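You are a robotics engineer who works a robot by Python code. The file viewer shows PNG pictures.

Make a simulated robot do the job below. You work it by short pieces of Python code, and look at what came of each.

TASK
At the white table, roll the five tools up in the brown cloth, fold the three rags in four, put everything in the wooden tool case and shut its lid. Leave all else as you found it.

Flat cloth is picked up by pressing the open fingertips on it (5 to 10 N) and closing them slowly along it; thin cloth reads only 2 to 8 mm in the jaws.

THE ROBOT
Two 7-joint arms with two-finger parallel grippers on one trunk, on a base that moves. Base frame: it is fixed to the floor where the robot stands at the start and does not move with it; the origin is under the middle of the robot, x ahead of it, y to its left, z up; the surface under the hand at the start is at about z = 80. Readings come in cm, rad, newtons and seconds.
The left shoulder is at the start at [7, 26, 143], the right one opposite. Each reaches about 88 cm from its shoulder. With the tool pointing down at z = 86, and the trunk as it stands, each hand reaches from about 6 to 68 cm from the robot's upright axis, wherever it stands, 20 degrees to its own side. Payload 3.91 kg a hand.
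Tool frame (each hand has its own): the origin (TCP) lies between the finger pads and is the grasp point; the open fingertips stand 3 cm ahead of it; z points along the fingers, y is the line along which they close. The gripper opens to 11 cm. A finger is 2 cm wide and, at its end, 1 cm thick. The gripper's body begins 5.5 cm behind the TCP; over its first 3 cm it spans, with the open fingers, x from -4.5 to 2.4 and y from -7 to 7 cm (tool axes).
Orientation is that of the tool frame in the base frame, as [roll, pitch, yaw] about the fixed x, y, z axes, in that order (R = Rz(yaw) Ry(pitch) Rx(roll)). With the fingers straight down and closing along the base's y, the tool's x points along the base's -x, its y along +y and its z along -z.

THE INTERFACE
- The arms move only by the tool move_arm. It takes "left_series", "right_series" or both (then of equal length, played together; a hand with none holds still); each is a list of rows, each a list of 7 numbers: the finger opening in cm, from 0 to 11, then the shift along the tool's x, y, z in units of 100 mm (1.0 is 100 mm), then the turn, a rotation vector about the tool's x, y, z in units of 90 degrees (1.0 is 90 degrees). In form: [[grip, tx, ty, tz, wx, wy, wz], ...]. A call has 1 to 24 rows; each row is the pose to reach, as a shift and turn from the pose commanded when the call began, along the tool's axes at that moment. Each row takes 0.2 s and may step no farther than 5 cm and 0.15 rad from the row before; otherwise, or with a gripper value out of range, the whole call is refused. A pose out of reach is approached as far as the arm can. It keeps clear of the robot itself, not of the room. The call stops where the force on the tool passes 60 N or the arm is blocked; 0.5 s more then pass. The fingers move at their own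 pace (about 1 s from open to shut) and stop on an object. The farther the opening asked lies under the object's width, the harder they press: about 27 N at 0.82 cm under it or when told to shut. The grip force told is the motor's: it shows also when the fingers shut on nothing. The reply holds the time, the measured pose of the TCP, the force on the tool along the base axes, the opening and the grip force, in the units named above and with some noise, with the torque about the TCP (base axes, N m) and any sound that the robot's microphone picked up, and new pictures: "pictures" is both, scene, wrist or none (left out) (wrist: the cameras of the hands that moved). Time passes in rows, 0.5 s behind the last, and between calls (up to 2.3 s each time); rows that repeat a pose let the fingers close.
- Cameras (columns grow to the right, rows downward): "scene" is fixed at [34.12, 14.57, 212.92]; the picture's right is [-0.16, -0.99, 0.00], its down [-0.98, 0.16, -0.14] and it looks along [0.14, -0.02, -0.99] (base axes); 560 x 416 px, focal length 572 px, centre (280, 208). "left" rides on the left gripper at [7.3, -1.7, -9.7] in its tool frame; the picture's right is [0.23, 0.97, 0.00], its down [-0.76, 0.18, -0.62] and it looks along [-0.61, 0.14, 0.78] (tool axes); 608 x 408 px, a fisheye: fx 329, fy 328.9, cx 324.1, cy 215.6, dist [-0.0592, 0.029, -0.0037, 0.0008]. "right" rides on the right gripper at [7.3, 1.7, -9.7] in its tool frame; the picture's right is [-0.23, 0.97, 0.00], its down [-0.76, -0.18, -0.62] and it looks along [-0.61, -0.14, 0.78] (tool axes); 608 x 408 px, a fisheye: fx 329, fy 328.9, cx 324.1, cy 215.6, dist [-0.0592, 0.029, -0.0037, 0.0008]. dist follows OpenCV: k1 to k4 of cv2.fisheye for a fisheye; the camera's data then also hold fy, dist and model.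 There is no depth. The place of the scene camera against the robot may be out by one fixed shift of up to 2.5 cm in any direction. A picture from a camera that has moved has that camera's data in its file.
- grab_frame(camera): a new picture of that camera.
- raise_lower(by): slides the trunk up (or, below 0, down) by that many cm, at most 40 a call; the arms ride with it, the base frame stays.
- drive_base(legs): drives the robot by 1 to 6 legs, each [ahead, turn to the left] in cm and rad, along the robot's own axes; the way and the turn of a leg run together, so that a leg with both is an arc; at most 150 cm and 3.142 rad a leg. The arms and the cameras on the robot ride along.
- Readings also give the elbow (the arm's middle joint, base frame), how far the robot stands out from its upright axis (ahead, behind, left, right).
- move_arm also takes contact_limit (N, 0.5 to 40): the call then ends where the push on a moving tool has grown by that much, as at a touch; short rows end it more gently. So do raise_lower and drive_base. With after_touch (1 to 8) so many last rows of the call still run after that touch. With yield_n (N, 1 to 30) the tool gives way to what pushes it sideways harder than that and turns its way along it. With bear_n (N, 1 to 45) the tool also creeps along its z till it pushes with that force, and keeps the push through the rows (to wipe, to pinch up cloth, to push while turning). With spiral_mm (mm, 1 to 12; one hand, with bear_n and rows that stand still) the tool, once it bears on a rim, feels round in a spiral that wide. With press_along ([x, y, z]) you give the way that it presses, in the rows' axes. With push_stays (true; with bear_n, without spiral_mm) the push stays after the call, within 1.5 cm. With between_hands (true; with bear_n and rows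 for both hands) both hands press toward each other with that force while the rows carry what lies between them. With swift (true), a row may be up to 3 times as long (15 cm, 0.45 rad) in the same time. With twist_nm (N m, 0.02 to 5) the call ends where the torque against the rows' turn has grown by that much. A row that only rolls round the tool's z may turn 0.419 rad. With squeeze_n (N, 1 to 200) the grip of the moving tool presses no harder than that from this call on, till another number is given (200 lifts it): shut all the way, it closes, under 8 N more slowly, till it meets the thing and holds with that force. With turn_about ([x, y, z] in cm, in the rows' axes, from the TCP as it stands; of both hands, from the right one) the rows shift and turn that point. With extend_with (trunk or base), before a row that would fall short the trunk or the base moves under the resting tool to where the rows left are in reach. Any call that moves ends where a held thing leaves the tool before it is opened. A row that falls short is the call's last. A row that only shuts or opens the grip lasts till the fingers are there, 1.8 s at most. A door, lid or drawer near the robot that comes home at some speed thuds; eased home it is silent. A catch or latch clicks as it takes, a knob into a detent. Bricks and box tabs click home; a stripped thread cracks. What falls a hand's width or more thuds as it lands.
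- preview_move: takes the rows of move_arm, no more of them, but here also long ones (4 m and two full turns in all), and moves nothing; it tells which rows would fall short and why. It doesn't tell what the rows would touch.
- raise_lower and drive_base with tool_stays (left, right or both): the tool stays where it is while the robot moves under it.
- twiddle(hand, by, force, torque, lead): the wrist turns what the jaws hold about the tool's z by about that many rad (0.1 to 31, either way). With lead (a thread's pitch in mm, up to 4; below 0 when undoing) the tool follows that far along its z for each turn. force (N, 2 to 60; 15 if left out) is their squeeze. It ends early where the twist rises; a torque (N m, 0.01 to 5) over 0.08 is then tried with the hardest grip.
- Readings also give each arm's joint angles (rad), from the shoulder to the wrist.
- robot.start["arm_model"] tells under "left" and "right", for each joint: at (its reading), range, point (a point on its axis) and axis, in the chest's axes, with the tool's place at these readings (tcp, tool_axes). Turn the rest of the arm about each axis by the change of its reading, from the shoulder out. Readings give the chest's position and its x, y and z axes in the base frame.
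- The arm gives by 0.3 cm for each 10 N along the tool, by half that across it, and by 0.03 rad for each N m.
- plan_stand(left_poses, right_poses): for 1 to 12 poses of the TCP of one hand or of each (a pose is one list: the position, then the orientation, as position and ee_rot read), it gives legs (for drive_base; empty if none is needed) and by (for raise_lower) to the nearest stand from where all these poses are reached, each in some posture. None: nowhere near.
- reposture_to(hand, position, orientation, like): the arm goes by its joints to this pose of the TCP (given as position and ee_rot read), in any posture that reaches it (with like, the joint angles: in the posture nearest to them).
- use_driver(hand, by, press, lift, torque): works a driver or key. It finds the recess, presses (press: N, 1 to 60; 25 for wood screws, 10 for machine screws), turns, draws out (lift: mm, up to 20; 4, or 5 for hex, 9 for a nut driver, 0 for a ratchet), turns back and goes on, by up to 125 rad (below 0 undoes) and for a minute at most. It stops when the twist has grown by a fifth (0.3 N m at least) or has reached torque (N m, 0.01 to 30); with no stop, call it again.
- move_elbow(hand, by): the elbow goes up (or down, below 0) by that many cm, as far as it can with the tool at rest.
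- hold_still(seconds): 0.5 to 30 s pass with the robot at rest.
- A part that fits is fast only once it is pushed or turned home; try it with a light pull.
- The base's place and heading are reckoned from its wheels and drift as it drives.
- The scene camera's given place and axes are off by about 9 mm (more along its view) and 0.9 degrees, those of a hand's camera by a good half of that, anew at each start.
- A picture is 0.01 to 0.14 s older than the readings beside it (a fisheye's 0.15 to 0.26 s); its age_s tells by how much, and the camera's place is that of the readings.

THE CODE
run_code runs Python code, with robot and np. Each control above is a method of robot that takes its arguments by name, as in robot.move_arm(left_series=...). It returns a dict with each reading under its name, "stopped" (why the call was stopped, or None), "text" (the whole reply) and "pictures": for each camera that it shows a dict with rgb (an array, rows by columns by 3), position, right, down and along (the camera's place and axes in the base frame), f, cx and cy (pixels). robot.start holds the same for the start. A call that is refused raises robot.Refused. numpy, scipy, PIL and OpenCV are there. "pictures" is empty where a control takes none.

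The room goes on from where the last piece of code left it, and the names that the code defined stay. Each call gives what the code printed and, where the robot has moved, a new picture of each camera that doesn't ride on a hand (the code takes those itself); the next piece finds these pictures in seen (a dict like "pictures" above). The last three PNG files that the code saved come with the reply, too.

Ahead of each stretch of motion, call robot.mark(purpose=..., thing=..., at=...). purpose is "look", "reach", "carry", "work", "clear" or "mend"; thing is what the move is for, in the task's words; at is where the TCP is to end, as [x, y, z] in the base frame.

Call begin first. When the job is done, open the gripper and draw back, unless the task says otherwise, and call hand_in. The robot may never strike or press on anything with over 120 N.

Request:
begin()

```text
The code runs in /workdir/runs/start0.
time: 0.0
left_position: [26.27, 17.69, 94.22]
left_ee_rot: [3.142, 0.0, -3.142]
left_force: [0.0, 0.0, 0.0]
left_wrist_torque: [0.0, 0.0, 0.0]
left_opening: 11.01
left_grasp_force: 0.1
left_joint angles: [-0.33, 0.054, -0.293, 2.229, -0.14, -1.899, 0.426]
left_elbow: [-2.5, 27.2, 106.3]
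right_position: [59.56, -12.1, 104.36]
right_ee_rot: [3.142, 0.0, -3.142]
right_force: [0.0, 0.0, 0.0]
right_wrist_torque: [0.0, 0.0, 0.0]
right_opening: 11.01
right_grasp_force: 0.0
right_joint angles: [0.606, -0.183, -0.113, 1.342, -0.216, -1.976, 0.396]
right_elbow: [30.7, -18.8, 114.2]
trunk travel left (down, up): [-94.0, 0.0]
robot x, y, heading: [-0.01, -0.18, 0.002]
stands out: [64.0, 28.0, 34.0, 33.0]
chest position: [0.02, 0.01, 142.99]
chest axes: [[1.0, 0.0, -0.0001], [0.0, 1.0, 0.0], [0.0001, 0.0, 1.0]]
at 0 s; pictures: scene
```

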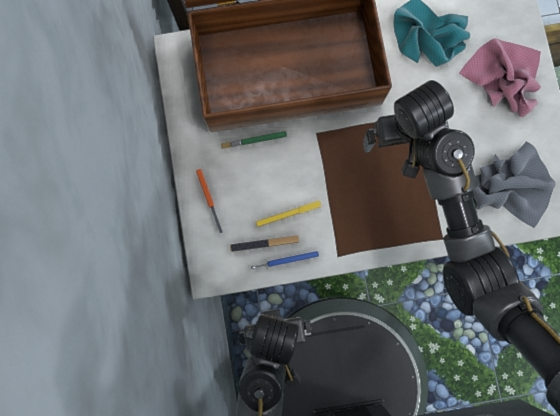

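```python
import json
s=robot.start
for k,v in s.items():
    if k not in('pictures','text'): print(k, v)
print(s['pictures'].keys())
from PIL import Image
def save(p,name,scale=1):
    im=Image.fromarray(p['rgb'])
    if scale!=1: im=im.resize((int(im.width*scale),int(im.height*scale)),Image.LANCZOS)
    im.save(name)
pics={}
for c in ['scene','left','right']:
    r=robot.grab_frame(camera=c)
    print(r.keys())
    p=r['pictures'][c] if 'pictures' in r else r
    pics[c]=p
    print({k:v for k,v in p.items() if k!='rgb'})
save(pics['scene'],'scene.png',2.5);save(pics['left'],'left.png',2);save(pics['right'],'right.png',2)
```

```text
stopped None
time 0.0
left_position [26.27, 17.69, 94.22]
left_ee_rot [3.142, 0.0, -3.142]
left_force [0.0, 0.0, 0.0]
left_wrist_torque [0.0, 0.0, 0.0]
left_opening 11.01
left_grasp_force 0.1
left_joint angles [-0.33, 0.054, -0.293, 2.229, -0.14, -1.899, 0.426]
left_elbow [-2.5, 27.2, 106.3]
right_position [59.56, -12.1, 104.36]
right_ee_rot [3.142, 0.0, -3.142]
right_force [0.0, 0.0, 0.0]
right_wrist_torque [0.0, 0.0, 0.0]
right_opening 11.01
right_grasp_force 0.0
right_joint angles [0.606, -0.183, -0.113, 1.342, -0.216, -1.976, 0.396]
right_elbow [30.7, -18.8, 114.2]
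trunk travel left (down, up) [-94.0, 0.0]
robot x, y, heading [-0.01, -0.18, 0.002]
stands out [64.0, 28.0, 34.0, 33.0]
chest position [0.02, 0.01, 142.99]
chest axes [[1.0, 0.0, -0.0001], [0.0, 1.0, 0.0], [0.0001, 0.0, 1.0]]
arm_model {'left': {'at': [-0.33039, 0.05428, -0.29252, 2.22809, -0.13963, -1.89962, 0.42603], 'range': [[-1.15192, 2.96706], [-0.40143, 2.56563], [-2.56563, 2.56563], [0.03491, 2.51327], [-1.46608, 1.46608], [-2.00713, 2.00713], [-3.00197, 3.00197]], 'point': [[6.98, 18.77, 0.01], [6.98, 26.01, 0.01], [3.31, 26.63, -10.71], [-2.48, 27.17, -36.74], [19.57, 20.7, -32.26], [26.25, 17.66, -29.76], [26.25, 17.67, -35.26]], 'axis': [[0.0, -1.0, 0.0], [0.9459, 0.0, -0.3243], [0.3239, -0.0543, 0.9445], [-0.2896, -0.9561, 0.0443], [-0.2939, 0.1329, 0.9466], [-0.4135, -0.9105, -0.0006], [0.0001, -0.0007, 1.0]], 'slides': [False, False, False, False, False, False, False], 'tcp': [26.25, 17.68, -48.76], 'tool_axes': [[-1.0, 0.0003, 0.0001], [0.0003, 1.0, 0.0007], [-0.0001, 0.0007, -1.0]]}, 'right': {'at': [0.60615, -0.18291, -0.11275, 1.34268, -0.21572, -1.97536, 0.39706], 'range': [[-1.15192, 2.96706], [-0.40143, 2.56563], [-2.56563, 2.56563], [0.03491, 2.51327], [-1.46608, 1.46608], [-2.00713, 2.00713], [-3.00197, 3.00197]], 'point': [[6.98, -18.78, 0.01], [6.98, -26.02, 0.01], [13.34, -23.96, -9.17], [30.68, -18.8, -28.76], [52.95, -14.87, -22.67], [59.52, -12.12, -19.62], [59.52, -12.12, -25.12]], 'axis': [[0.0, -1.0, 0.0], [-0.8218, 0.0, -0.5698], [0.5603, 0.1819, -0.808], [0.1954, -0.9771, -0.0844], [0.3637, 0.1521, -0.919], [0.3859, -0.9225, 0.0], [0.0006, 0.0003, -1.0]], 'slides': [False, False, False, False, False, False, False], 'tcp': [59.53, -12.11, -38.62], 'tool_axes': [[-1.0, 0.0008, -0.0006], [0.0008, 1.0, 0.0003], [0.0006, 0.0003, -1.0]]}}
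dict_keys(['scene', 'right', 'left'])
dict_keys(['stopped', 'text', 'taken', 'pictures'])
{'position': array([ 34.12,  14.57, 212.92]), 'right': array([-0.1593, -0.9872,  0.    ]), 'down': array([-0.9774,  0.1577, -0.141 ]), 'along': array([ 0.1392, -0.0225, -0.99  ]), 'f': 572.2, 'cx': 280.0, 'cy': 208.0, 'age_s': 0.074}
dict_keys(['stopped', 'text', 'taken', 'pictures'])
{'position': array([ 18.97,  16.06, 103.89]), 'right': array([-2.273e-01,  9.738e-01,  8.000e-04]), 'down': array([0.7615, 0.1774, 0.6234]), 'along': array([ 0.6069,  0.1423, -0.782 ]), 'f': 329.0, 'cx': 324.1, 'cy': 215.6, 'fy': 328.9, 'dist': array([-0.0592,  0.029 , -0.0037,  0.0008]), 'model': 'fisheye', 'age_s': 0.208}
dict_keys(['stopped', 'text', 'taken', 'pictures'])
{'position': array([ 52.27, -10.4 , 114.1 ]), 'right': array([2.273e-01, 9.739e-01, 6.000e-04]), 'down': array([ 0.761 , -0.178 ,  0.6238]), 'along': array([ 0.6075, -0.1414, -0.7816]), 'f': 329.0, 'cx': 324.1, 'cy': 215.6, 'fy': 328.9, 'dist': array([-0.0592,  0.029 , -0.0037,  0.0008]), 'model': 'fisheye', 'age_s': 0.227}
at 0 s; pictures: scene.png, left.png, right.png
```

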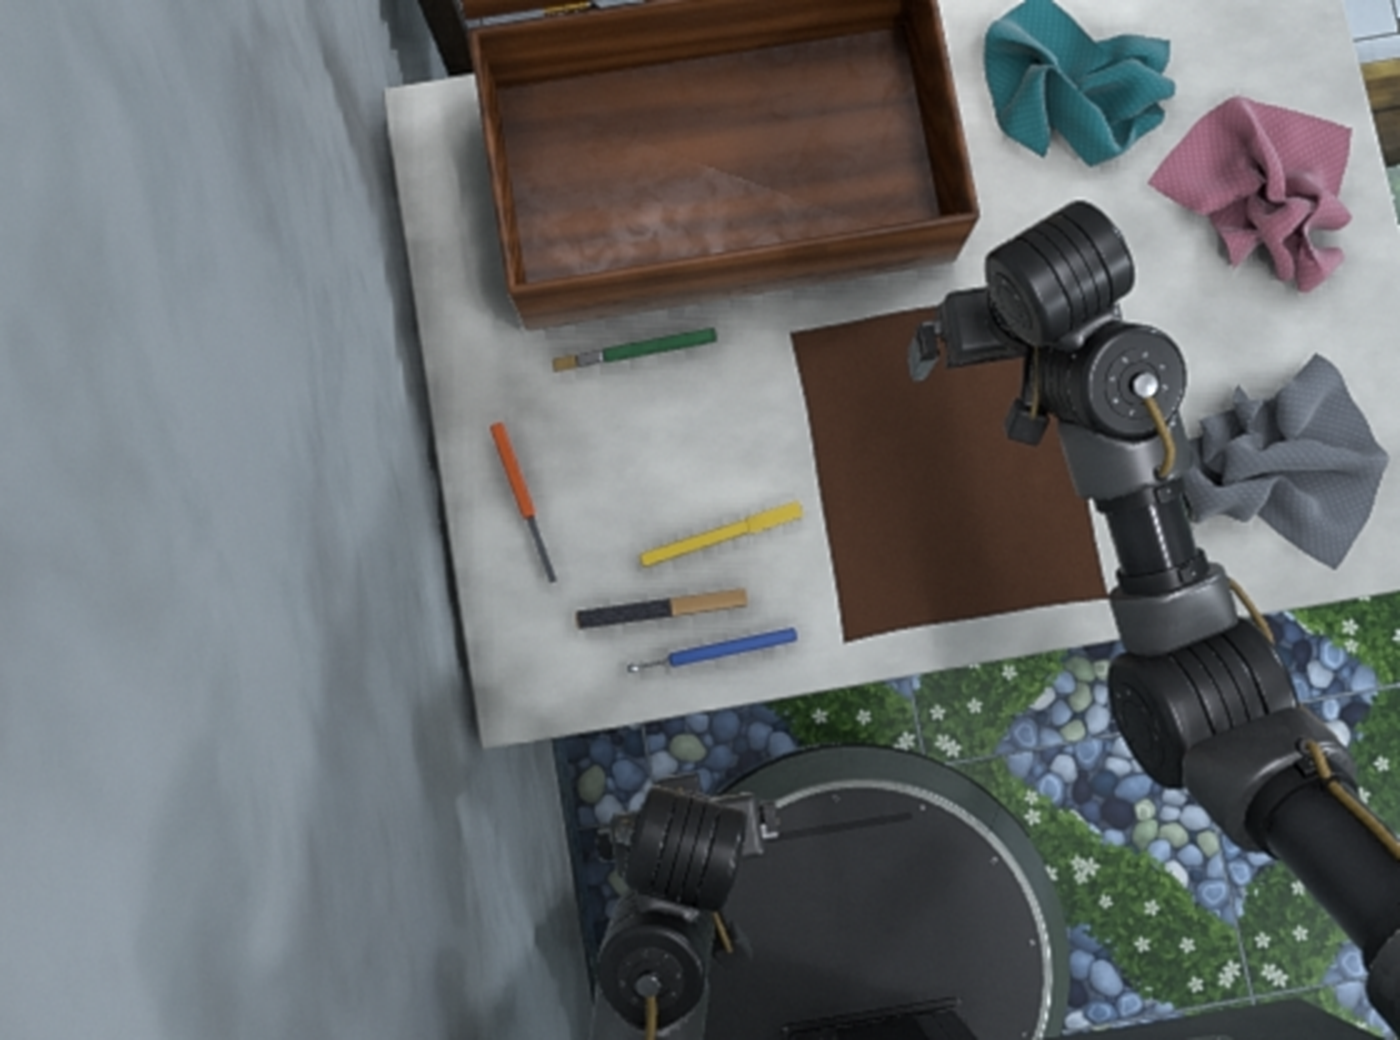

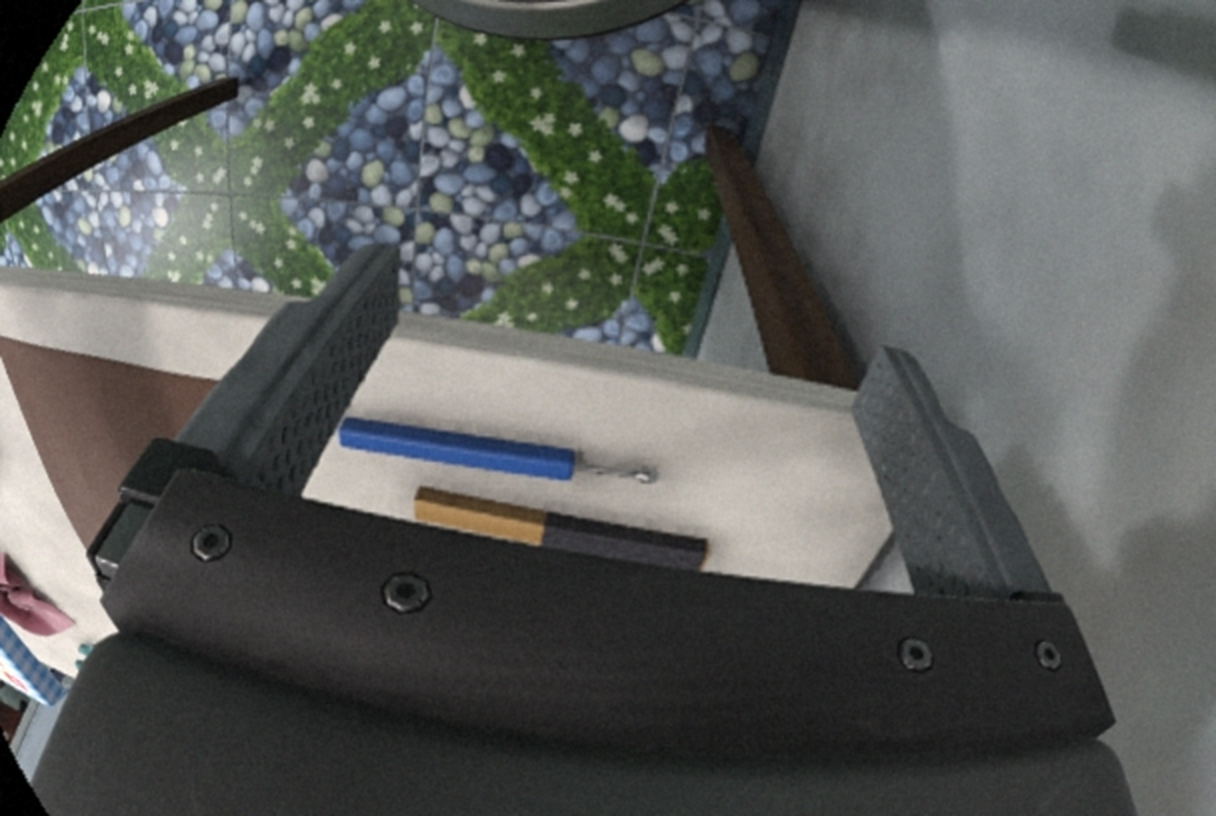

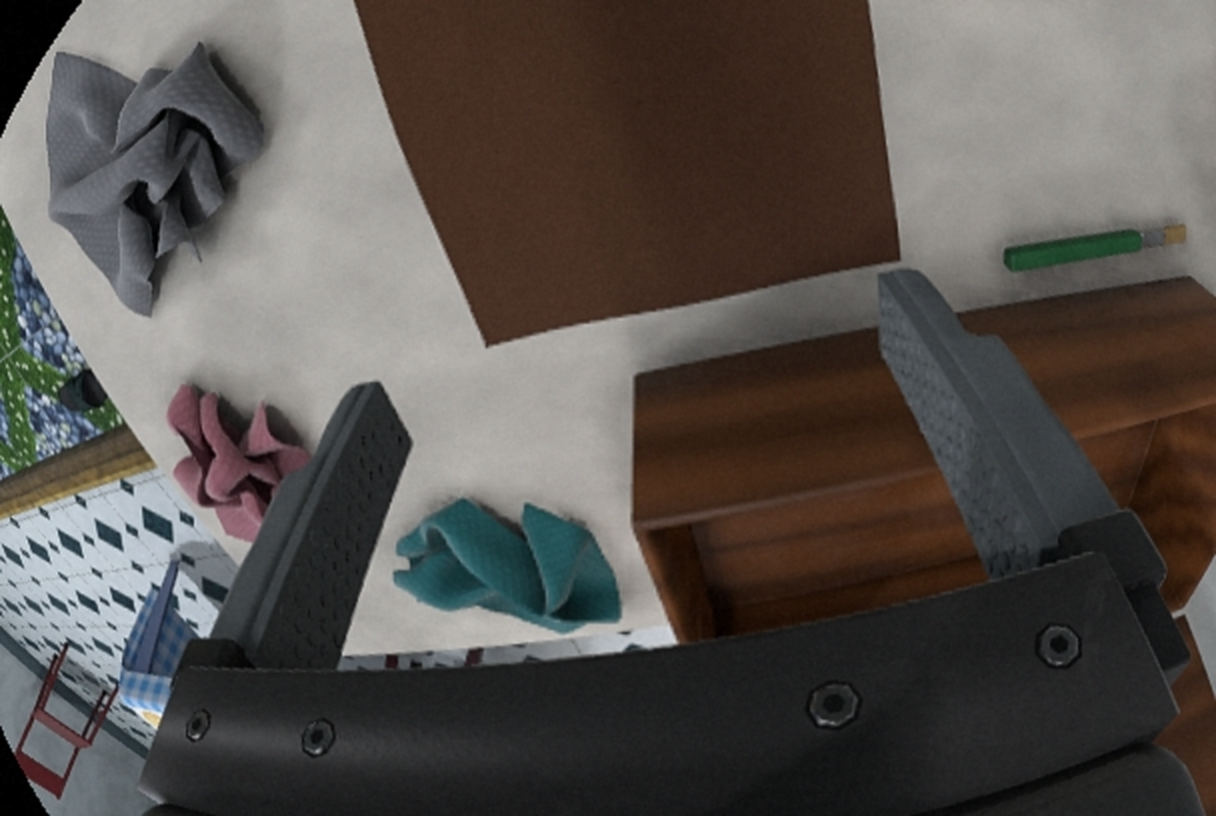

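```python
import cv2
from scipy.spatial.transform import Rotation as Rot
def cam_R(p): return np.array([p['right'],p['down'],p['along']],float)
def proj(p,P):
    P=np.atleast_2d(np.array(P,float))
    c=(P-np.array(p['position']))@cam_R(p).T
    if p.get('model')=='fisheye':
        r=np.hypot(c[:,0],c[:,1]); th=np.arctan2(r,c[:,2]); k=p['dist']
        td=th*(1+k[0]*th**2+k[1]*th**4+k[2]*th**6+k[3]*th**8)
        s=td/np.maximum(r,1e-9)
        return np.stack([p['cx']+p['f']*c[:,0]*s,p['cy']+p['fy']*c[:,1]*s],1)
    return np.stack([p['cx']+p['f']*c[:,0]/c[:,2],p['cy']+p['f']*c[:,1]/c[:,2]],1)
def ray(p,u,v):
    if p.get('model')=='fisheye':
        x=(u-p['cx'])/p['f']; y=(v-p['cy'])/p['fy']; td=np.hypot(x,y); th=td; k=p['dist']
        for _ in range(30):
            f=th*(1+k[0]*th**2+k[1]*th**4+k[2]*th**6+k[3]*th**8)-td
            df=1+3*k[0]*th**2+5*k[1]*th**4+7*k[2]*th**6+9*k[3]*th**8
            th-=f/df
        d=np.array([x/max(td,1e-9)*np.sin(th),y/max(td,1e-9)*np.sin(th),np.cos(th)])
    else:
        d=np.array([(u-p['cx'])/p['f'],(v-p['cy'])/p['f'],1.]); d/=np.linalg.norm(d)
    return d@cam_R(p)
def bp(p,u,v,z=80):
    d=ray(p,u,v); o=np.array(p['position'],float)
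    return o+d*(z-o[2])/d[2]
def tri(obs):
    A=np.zeros((3,3));b=np.zeros(3)
    for p,u,v in obs:
        d=ray(p,u,v);M=np.eye(3)-np.outer(d,d);A+=M;b+=M@np.array(p['position'])
    X=np.linalg.solve(A,b)
    return X,[np.round(np.linalg.norm(np.cross(X-np.array(p['position']),ray(p,u,v))),2) for p,u,v in obs]
def topview(p,x0,x1,y0,y1,z=80,s=12,grid=5,name=None,marks=None,gain=1.0):
    # image up = +x, image left = +y
    H=int((x1-x0)*s);W=int((y1-y0)*s)
    xs=x1-(np.arange(H)+.5)/s; ys=y1-(np.arange(W)+.5)/s
    X,Y=np.meshgrid(xs,ys,indexing='ij')
    uv=proj(p,np.stack([X.ravel(),Y.ravel(),np.full(X.size,z)],1)).astype(np.float32)
    im=cv2.remap(np.ascontiguousarray(p['rgb']),uv[:,0].reshape(H,W),uv[:,1].reshape(H,W),cv2.INTER_CUBIC)
    if gain!=1: im=(255*(im/255.)**(1/gain)).astype(np.uint8)
    if grid:
        ov=im.copy()
        for x in np.arange(np.ceil(x0/grid)*grid,x1,grid):
            r=int((x1-x)*s);cv2.line(ov,(0,r),(W,r),(255,255,0),1)
        for y in np.arange(np.ceil(y0/grid)*grid,y1,grid):
            c=int((y1-y)*s);cv2.line(ov,(c,0),(c,H),(255,255,0),1)
        im=cv2.addWeighted(im,.75,ov,.25,0)
        for x in np.arange(np.ceil(x0/grid)*grid,x1,grid):
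            r=int((x1-x)*s);cv2.putText(im,'%g'%x,(2,r-2),0,.45,(255,0,0),1,cv2.LINE_AA)
        for y in np.arange(np.ceil(y0/grid)*grid,y1,grid):
            c=int((y1-y)*s);cv2.putText(im,'%g'%y,(c+2,12),0,.45,(255,0,0),1,cv2.LINE_AA)
    if marks is not None:
        for m in marks:
            cv2.drawMarker(im,(int((y1-m[1])*s),int((x1-m[0])*s)),(255,0,255),cv2.MARKER_CROSS,12,1)
    if name: Image.fromarray(im).save(name)
    return im
topview(pics['scene'],25,110,-60,55,name='t1.png',s=11)
topview(pics['right'],25,110,-60,55,name='t2.png',s=11)
topview(pics['left'],25,70,-20,55,name='t3.png',s=11)
```

```text
at 0 s; pictures: t1.png, t2.png, t3.png
```

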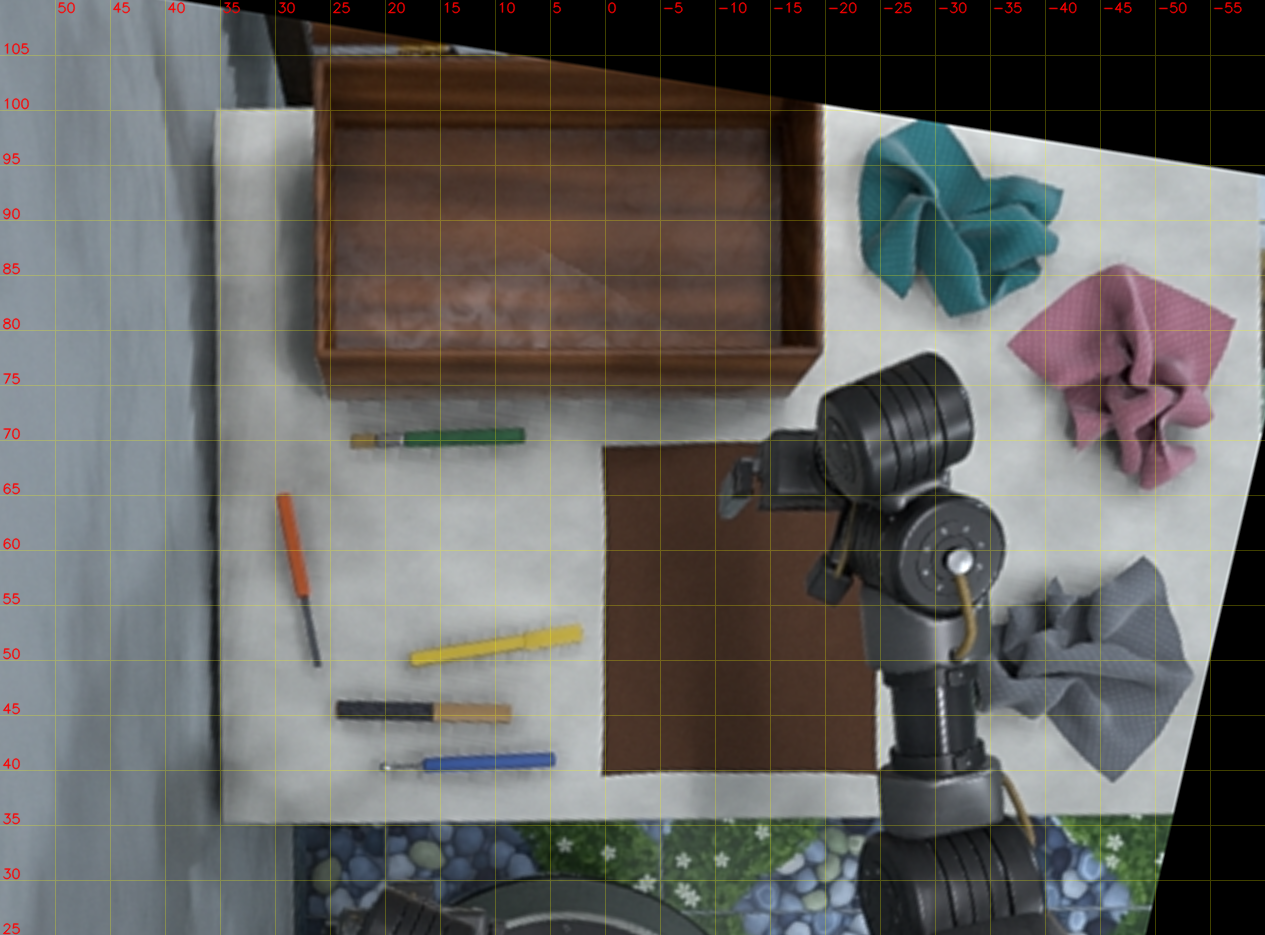

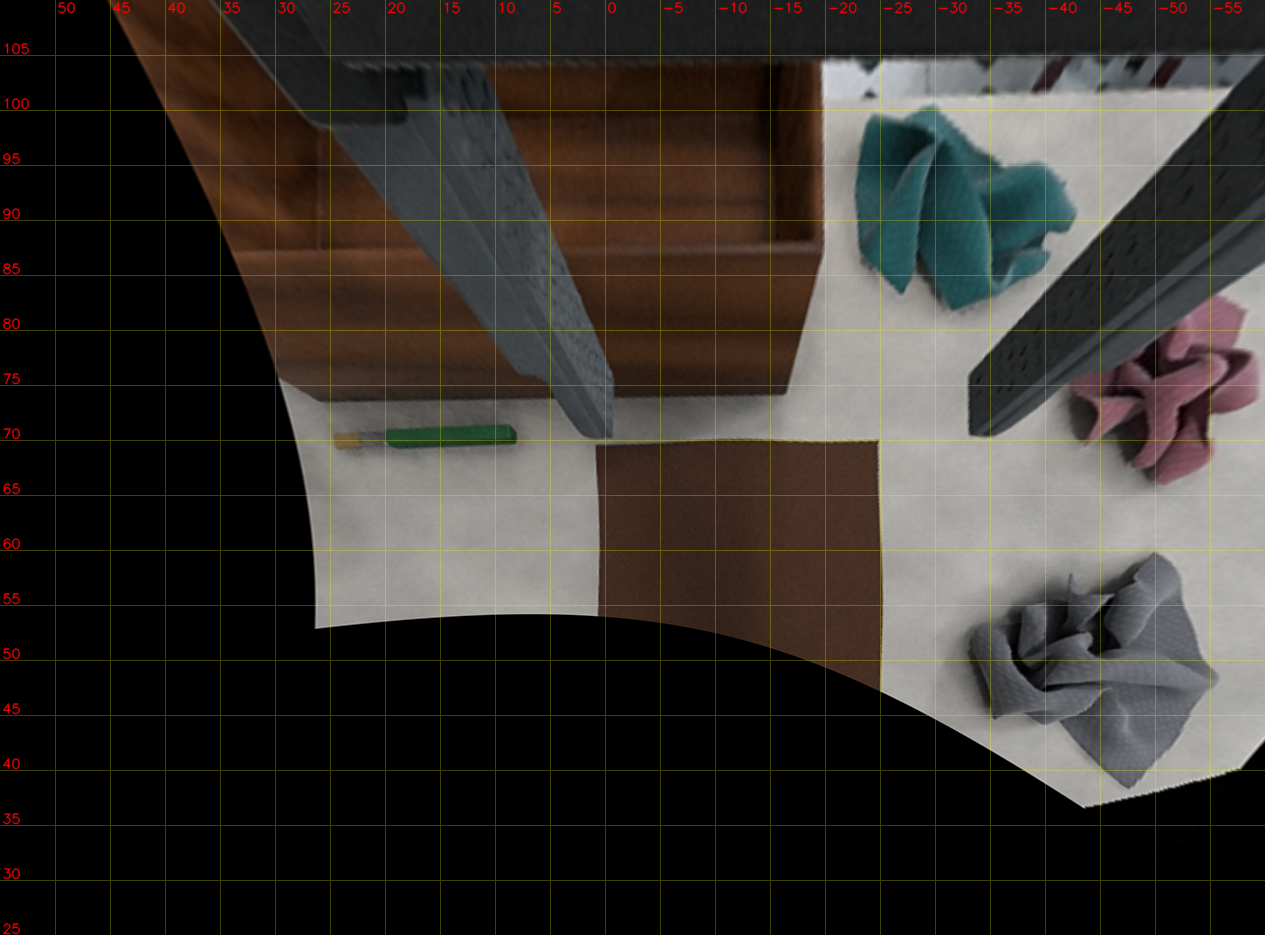

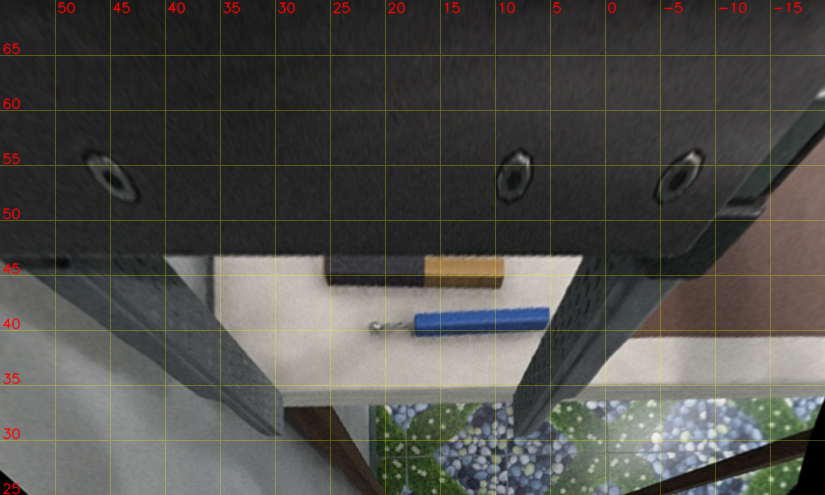

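```python
import time
S=pics['scene'];L=pics['left'];Rr=pics['right']
print('wall/floor scene',bp(S,555/2.5,742/2.5,0),bp(S,590/2.5,1030/2.5,0),bp(S,568/2.5,742/2.5,0))
print('wall/floor left',bp(L,700/2,355/2,0),bp(L,800/2,5/2,0),bp(L,775/2,5/2,0))
print('leg foot',bp(L,717/2,130/2,0),bp(L,237/2,88/2,0))
print('case rim corner',tri([(S,977/2.5,214/2.5),(Rr,633/2,527/2)]))
print('case foot corner',tri([(S,955/2.5,262/2.5),(Rr,636/2,375/2)]))
print('cloth corner',tri([(S,791/2.5,333/2.5),(Rr,900/2,260/2)]))
# housing in tool frame
tc={'position':np.array([7.3,-1.7,-9.7]),'right':np.array([.2273,.9738,0]),'down':np.array([-.7615,.1774,-.6234]),'along':np.array([-.6069,.1423,.782]),'f':329,'fy':328.9,'cx':324.1,'cy':215.6,'dist':L['dist'],'model':'fisheye'}
for uv in [(180,472),(1060,597),(1113,720),(105,600),(1100,742),(120,637)]:
    d=ray(tc,uv[0]/2,uv[1]/2); o=tc['position']
    print(uv,'z=-5.5',np.round(o+d*(-5.5-o[2])/d[2],2),'x=2.4',np.round(o+d*(2.4-o[0])/d[0],2))
for uv in [(395,245),(398,318),(885,348),(853,403)]:
    d=ray(tc,uv[0]/2,uv[1]/2); o=tc['position']
    print(uv,'z=3',np.round(o+d*(3-o[2])/d[2],2))
def crop(p,u0,v0,u1,v1,sc,name,gain=1):
    a=p['rgb'][v0:v1,u0:u1]
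    if gain!=1: a=(255*(a/255.)**(1/gain)).astype(np.uint8)
    Image.fromarray(a).resize((int((u1-u0)*sc),int((v1-v0)*sc)),Image.BICUBIC).save(name)
crop(L,150,190,380,300,5,'c1.png');crop(S,180,110,340,290,6,'c2.png');crop(S,380,0,560,240,5,'c3.png',1.3)
```

```text
wall/floor scene [34.89097058 36.04108117  0.        ] [-6.203945   37.00983397  0.        ] [34.58635093 34.15331897  0.        ]
wall/floor left [79.74108627 40.2297272   0.        ] [13.56864638 38.59441492  0.        ] [14.85183238 34.8894948   0.        ]
leg foot [37.82997647 31.70567514  0.        ] [ 40.87534141 -52.91965512   0.        ]
case rim corner (array([ 73.60528455, -16.14472134,  93.50093976]), [np.float64(0.06), np.float64(0.06)])
case foot corner (array([ 73.07425264, -16.106872  ,  81.89843752]), [np.float64(0.15), np.float64(0.15)])
cloth corner (array([68.75823574,  0.28494529, 81.69093487]), [np.float64(0.05), np.float64(0.05)])
(180, 472) z=-5.5 [ 2.32 -5.8  -5.5 ] x=2.4 [ 2.4  -5.73 -5.57]
(1060, 597) z=-5.5 [ 2.55  5.01 -5.5 ] x=2.4 [ 2.4   5.22 -5.37]
(1113, 720) z=-5.5 [-1.55 10.87 -5.5 ] x=2.4 [ 2.4   5.26 -7.37]
(105, 600) z=-5.5 [-1.48 -8.87 -5.5 ] x=2.4 [ 2.4  -5.7  -7.36]
(1100, 742) z=-5.5 [-2.73 11.68 -5.5 ] x=2.4 [ 2.4   4.84 -7.65]
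(120, 637) z=-5.5 [-2.78 -9.17 -5.5 ] x=2.4 [ 2.4  -5.33 -7.66]
(395, 245) z=3 [ 1.24 -5.93  3.  ]
(398, 318) z=3 [-0.61 -5.78  3.  ]
(885, 348) z=3 [1.17 5.49 3.  ]
(853, 403) z=3 [-0.53  5.35  3.  ]
at 0 s; pictures: c1.png, c2.png, c3.png
```

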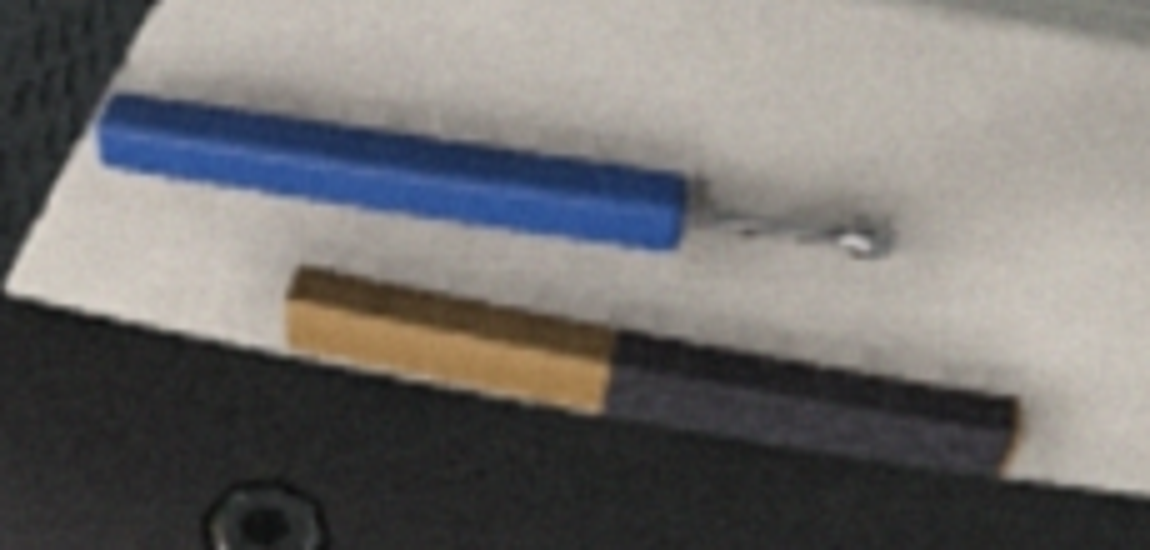

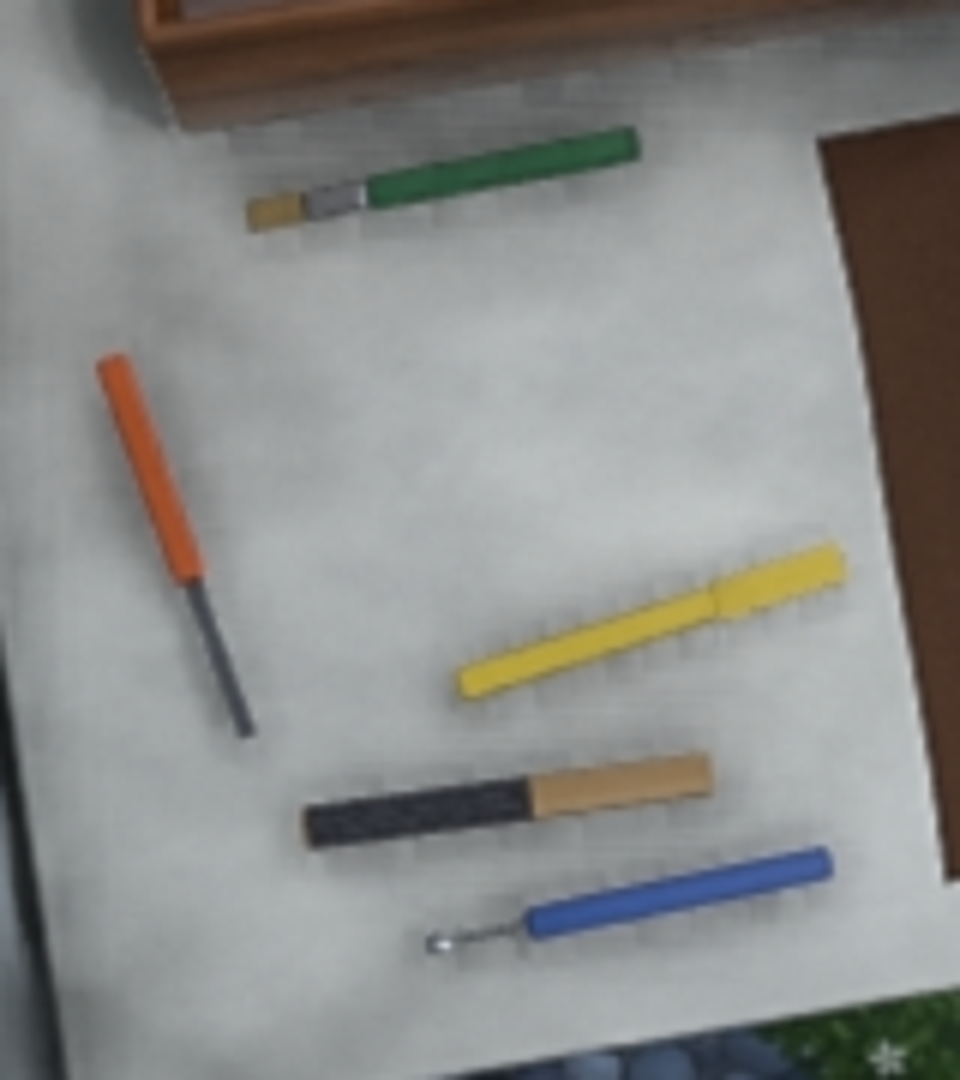

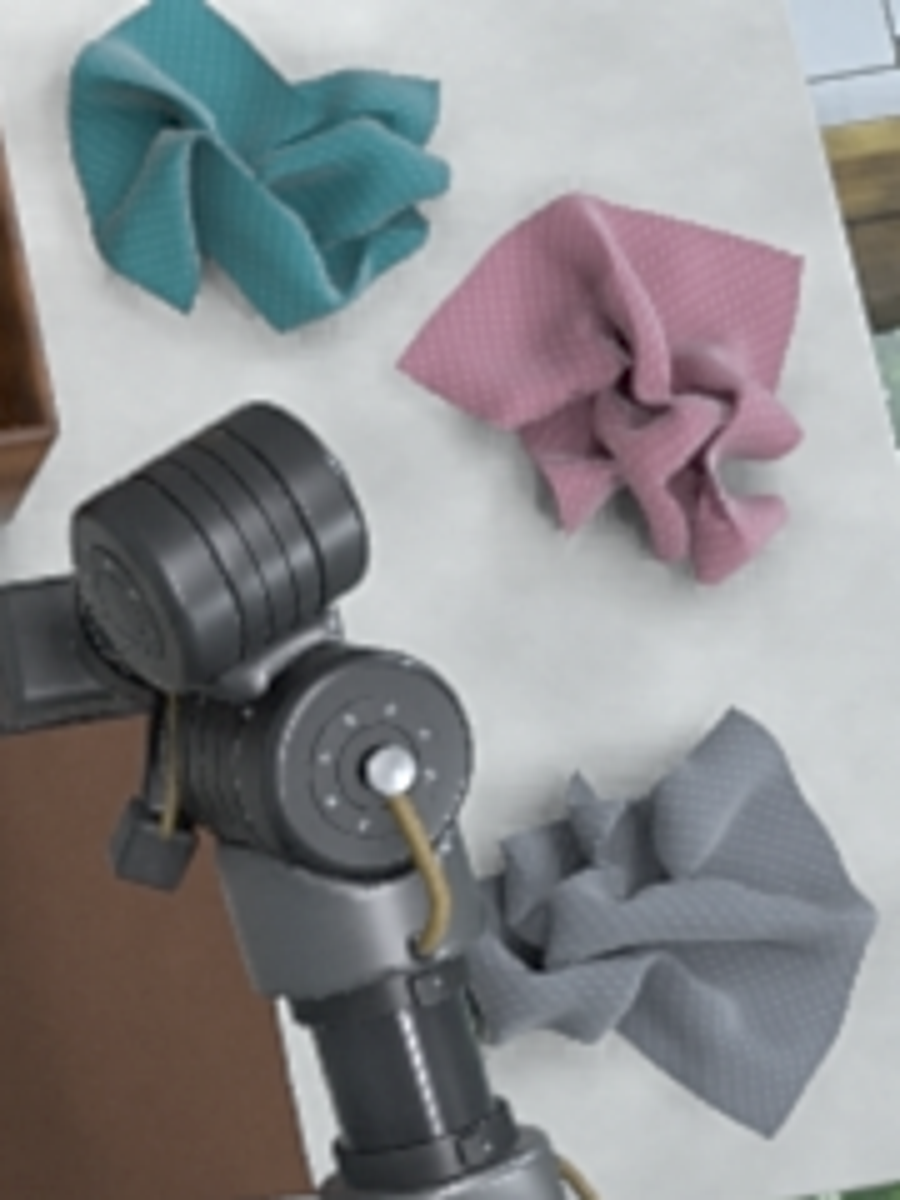

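```python
from scipy.interpolate import PchipInterpolator, CubicHermiteSpline
st=dict(robot.start)
def upd(r):
    for k,v in r.items():
        if k not in('pictures','text'): st[k]=v
    return r
def Rd(phi,tx=0,ty=0):
    # fingers down, tool x at heading phi; then leaned: tx>0 fingers point toward +x, ty>0 toward +y
    a=np.radians(phi); x=np.array([np.cos(a),np.sin(a),0]); z=np.array([0,0,-1.]); R=np.stack([x,np.cross(z,x),z],1)
    return Rot.from_rotvec(np.radians([ty,-tx,0])).as_matrix()@R
def pose(h): return np.array(st[h+'_position'],float),Rot.from_euler('xyz',st[h+'_ee_rot']).as_matrix()
def tip(h):
    p,R=pose(h); return p+3*R[:,2]
gripcmd={'left':11.,'right':11.}
def rows_for(h,keys,n=None):
    # keys: (row, tip position, R, grip); tip = point between the fingertips
    p0,R0=pose(h)
    ts=[0];Ps=[p0+3*R0[:,2]];Ws=[np.zeros(3)];Gs=[gripcmd[h]]
    for t,P,R,g in keys:
        ts.append(t);Ps.append(Ps[-1] if P is None else np.array(P,float))
        Ws.append(Ws[-1] if R is None else Rot.from_matrix(R0.T@R).as_rotvec());Gs.append(Gs[-1] if g is None else g)
    ts=np.array(ts,float);Y=np.hstack([np.array(Ps),np.array(Ws)])
    if len(ts)>2: D=PchipInterpolator(ts,Y).derivative()(ts)
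    else: D=np.tile((Y[1]-Y[0])/(ts[1]-ts[0]),(2,1))
    D[0]=0.6*(Y[1]-Y[0])/(ts[1]-ts[0]);D[-1]=0.4*(Y[-1]-Y[-2])/(ts[-1]-ts[-2])
    f=CubicHermiteSpline(ts,Y,D)
    n=n or int(ts[-1]);out=[]
    for i in range(1,n+1):
        t=min(i,ts[-1]);y=f(t);R=R0@Rot.from_rotvec(y[3:]).as_matrix()
        d=R0.T@(y[:3]-3*R[:,2]-p0)
        out.append([float(np.clip(np.interp(t,ts,Gs),0,11))]+list(map(float,d/10))+list(map(float,y[3:]/(np.pi/2))))
    return out
def steps(rows):
    a=np.vstack([np.zeros(6),np.array(rows)[:,1:]])
    dp=np.linalg.norm(np.diff(a[:,:3],axis=0),axis=1)*10
    r=Rot.from_rotvec(a[:,3:]*np.pi/2);dr=(r[:-1].inv()*r[1:]).magnitude()
    return round(dp.max(),2),round(dr.max(),3)
def show(hs=('left','right')):
    for h in hs:
        print(h,'tip',np.round(tip(h),2),'F',st[h+'_force'],'open',st[h+'_opening'],'grip',st[h+'_grasp_force'],'q',np.round(st[h+'_joint angles'],2),'elb',st[h+'_elbow'])
def go(left=None,right=None,preview=False,**kw):
    n=int(max([k[-1][0] for k in (left,right) if k]));a={}
    if left:a['left_series']=rows_for('left',left,n)
    if right:a['right_series']=rows_for('right',right,n)
    if preview:
        print({k:steps(v) for k,v in a.items()});r=robot.preview_move(**a);print(r['text']);return r
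    t0=time.time();r=upd(robot.move_arm(**a,**kw))
    for h in('left','right'):
        if h+'_series' in a: gripcmd[h]=a[h+'_series'][-1][0]
    extra=[l for l in r['text'].split('\n') if not l.startswith(('left_','right_','chest','stands','trunk','robot x','time'))]
    print('t',st['time'],'stopped:',r['stopped'],extra,'wall %.0fs'%(time.time()-t0))
    show([h for h in('left','right') if h+'_series' in a]);return r
hist=[]
def grab(c):
    p=robot.grab_frame(camera=c)['pictures'][c];p=dict(p);p['cam']=c
    if c!='scene':p['pose']=pose(c);p['opening']=st[c+'_opening']
    hist.append(p);return p
# tool ends from the scene picture
def sp(u,v,z=81.5): return bp(S,180+u/6-.5,110+v/6-.5,z)
T={'green':[(640,142),(368,193),(248,217)],'orange':[(112,357),(190,582),(247,737)],'yellow':[(843,560),(718,603),(458,686)],'file':[(712,772),(532,798),(304,827)],'blue':[(832,862),(526,924),(428,943)]}
for k,v in T.items():
    P=np.array([sp(*q) for q in v]);d=P[2]-P[0]
    print(k,np.round(P[:,:2],1).tolist(),'len %.1f ang %.1f'%(np.linalg.norm(d),np.degrees(np.arctan2(d[1],d[0]))))
go(left=[(7,[35,14,90],Rd(130),7),(14,[40.8,12,86],Rd(93),4)],right=[(14,[46,-36,95],Rd(270),None)],preview=True)
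```

```text
green [[70.0, 7.3], [69.7, 18.2], [69.5, 23.0]] len 15.7 ang 92.0
orange [[64.8, 29.0], [55.5, 27.3], [49.2, 26.0]] len 15.9 ang -168.9
yellow [[52.3, 2.2], [51.4, 7.3], [49.8, 17.7]] len 15.7 ang 99.1
file [[45.0, 8.6], [45.1, 15.5], [45.4, 24.3]] len 15.8 ang 88.5
blue [[40.9, 4.6], [40.4, 16.5], [40.3, 20.3]] len 15.7 ang 92.1
{'left_series': (np.float64(1.57), np.float64(0.142)), 'right_series': (np.float64(2.52), np.float64(0.141))}
left hand would fall short: row 2, 3, 4, 5, 6, 7, 8, 9, 10, 11, 12, 13, 14 (row 2: the arm would meet the robot's body; short by 1.1 cm and 0.105 rad; another posture of the arm reaches the last pose; with extend_with the robot looks for a place from which the rows are in reach)
right hand would fall short: row 2, 3, 4, 5, 6, 7, 8, 9, 10, 11, 12, 13, 14 (row 2: the arm would meet the robot's body; short by 1.7 cm and 0.105 rad; another posture of the arm reaches the last pose; with extend_with the robot looks for a place from which the rows are in reach)
at 0 s; pictures: scene
```

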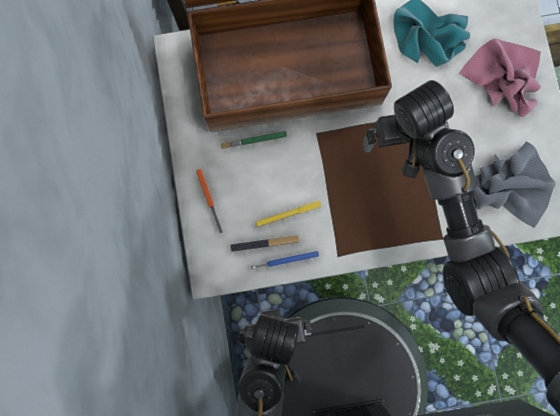

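```python
go(left=[(14,[40.8,12,86],Rd(180),4)],preview=True)
go(left=[(14,[40.8,12,86],Rd(93),4)],preview=True)
go(left=[(7,[38,16,90],Rd(170),7),(18,[40.8,12,86],Rd(93),4)],preview=True)
go(left=[(7,[38,16,90],Rd(190),7),(18,[40.8,12,86],Rd(273),4)],preview=True)
go(right=[(14,[46,-36,95],Rd(180),None)],preview=True)
go(right=[(14,[46,-36,95],Rd(270),None)],preview=True)
go(right=[(14,[46,-36,95],Rd(90),None)],preview=True)
```

```text
{'left_series': (np.float64(1.47), np.float64(0.0))}
every row is in reach
{'left_series': (np.float64(1.47), np.float64(0.136))}
left hand would fall short: row 2, 3, 4, 5, 6, 7, 8, 9, 10, 11, 12, 13, 14 (row 2: the arm would meet the robot's body; short by 0.6 cm and 0.052 rad; another posture of the arm reaches the last pose; with extend_with the robot looks for a place from which the rows are in reach)
{'left_series': (np.float64(2.16), np.float64(0.161))}
left hand would fall short: row 3, 4, 5, 6, 7, 8, 9, 10, 11, 12, 13, 14, 15, 16, 17, 18 (row 3: the arm would meet the robot's body; short by 0.4 cm and 0.0 rad; another posture of the arm reaches the last pose; with extend_with the robot looks for a place from which the rows are in reach)
{'left_series': (np.float64(2.16), np.float64(0.174))}
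every row is in reach
{'right_series': (np.float64(2.52), np.float64(0.0))}
right hand would fall short: row 2, 3, 4, 5, 6, 7, 8, 9, 10, 11, 12, 13, 14 (row 2: the arm would meet the robot's body; short by 0.8 cm and 0.0 rad; another posture of the arm reaches the last pose; with extend_with the robot looks for a place from which the rows are in reach)
{'right_series': (np.float64(2.52), np.float64(0.141))}
right hand would fall short: row 2, 3, 4, 5, 6, 7, 8, 9, 10, 11, 12, 13, 14 (row 2: the arm would meet the robot's body; short by 1.7 cm and 0.105 rad; another posture of the arm reaches the last pose; with extend_with the robot looks for a place from which the rows are in reach)
{'right_series': (np.float64(2.52), np.float64(0.14))}
right hand would fall short: row 4, 5, 6, 7, 8, 9, 10, 11, 12, 13 (row 4: joint 6 at its end (1 is at the shoulder); short by 1.5 cm and 0.087 rad; another posture of the arm reaches the last pose; with extend_with the robot looks for a place from which the rows are in reach)
at 0 s; pictures: scene
```

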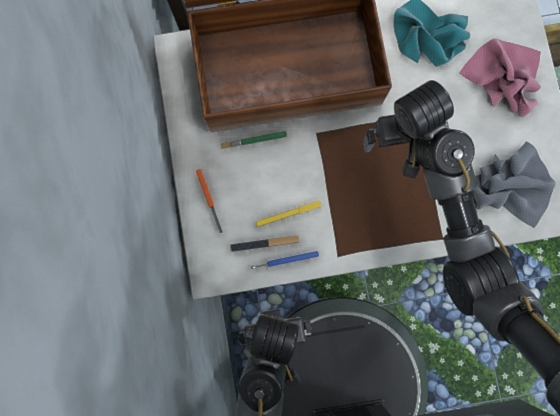

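```python
go(left=[(4,[33,16,89],Rd(180,12),9),(11,[39,13,87],Rd(130,10),6),(17,[40.8,12,86],Rd(93),4)],preview=True)
go(right=[(4,[59,-18,97],Rd(180,15),None),(11,[51,-29,95],Rd(230,12),None),(17,[46,-34,92],Rd(270),None)],preview=True)
```

```text
{'left_series': (np.float64(1.92), np.float64(0.166))}
every row is in reach
{'right_series': (np.float64(2.21), np.float64(0.166))}
every row is in reach
at 0 s; pictures: scene
```

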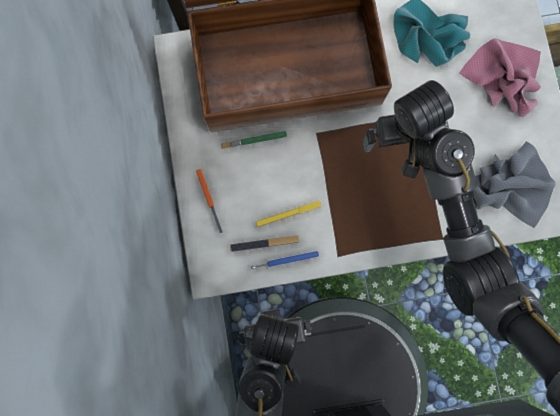

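```python
def go(left=None,right=None,preview=False,quiet=False,**kw):
    sc=1.0
    while True:
        K={h:[(k[0]*sc,)+tuple(k[1:]) for k in ks] for h,ks in(('left',left),('right',right)) if ks}
        tm=max(k[-1][0] for k in K.values());n=int(np.ceil(tm-1e-6))
        K={h:[(k[0]*n/tm,)+tuple(k[1:]) for k in ks] for h,ks in K.items()}
        a={h+'_series':rows_for(h,k,n) for h,k in K.items()}
        sp_=[steps(v) for v in a.values()]
        if kw.get('swift') or (max(s[0] for s in sp_)<=4.9 and max(s[1] for s in sp_)<=0.147): break
        sc*=1.03
    if n>24: raise Exception('too many rows %d'%n)
    if preview:
        r=robot.preview_move(**a);print(n,'rows',sp_,r['text']);return r
    t0=time.time();r=upd(robot.move_arm(**a,**kw))
    for h in K: gripcmd[h]=a[h+'_series'][-1][0]
    extra=[l for l in r['text'].split('\n') if not l.startswith(('left_','right_','chest','stands','trunk','robot x','time'))]
    print('t',st['time'],n,'rows; stopped:',r['stopped'],extra,'wall %.0fs'%(time.time()-t0))
    if not quiet: show(list(K))
    return r
robot.mark(purpose='reach',thing='blue tool',at=[40.7,12,88])
r=go(left=[(4,[33,16,89],Rd(180,12),9),(11,[39,13,87],Rd(130,10),6),(17,[40.7,12,85],Rd(92),4)],
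   right=[(4,[59,-18,97],Rd(180,15),None),(11,[51,-29,95],Rd(230,12),None),(17,[48,-32,93],Rd(270),None)])
L1=grab('left');R1=grab('right');S1=grab('scene')
save(L1,'left.png',2);save(R1,'right.png',2)
topview(L1,30,75,-10,35,z=81,s=20,name='t1.png')
```

```text
t 2.0 20 rows; stopped: stopped in row 5 (left hand): the arm was blocked (forearm on something outside); the commanded pose is now the measured one ["left joints allow a turn about the tool's z of: [3.665, -2.618]", "right joints allow a turn about the tool's z of: [3.665, -0.524]", 'the left forearm leant on something, up to 75 N', 'hardest press of base, trunk or arm so far: 74 N', 'stops so far: 1', 'stopped in row 5 (left hand): the arm was blocked (forearm on something outside); the commanded pose is now the measured one'] wall 1s
left tip [31.99 15.58 89.22] F [-0.4, 0.0, 0.1] open 8.9 grip 0.0 q [-0.24  0.15 -0.39  2.11 -0.29 -1.66  0.71] elb [1.0, 30.5, 105.8]
right tip [ 59.28 -16.37  98.05] F [0.4, 0.4, -0.4] open 11.01 grip 0.1 q [ 0.44 -0.08 -0.14  1.53 -0.25 -1.78  0.4 ] elb [25.9, -22.5, 110.3]
at 2 s; hardest press of base, trunk or arm so far: 74 N; pictures: scene, left.png, right.png, t1.png
```

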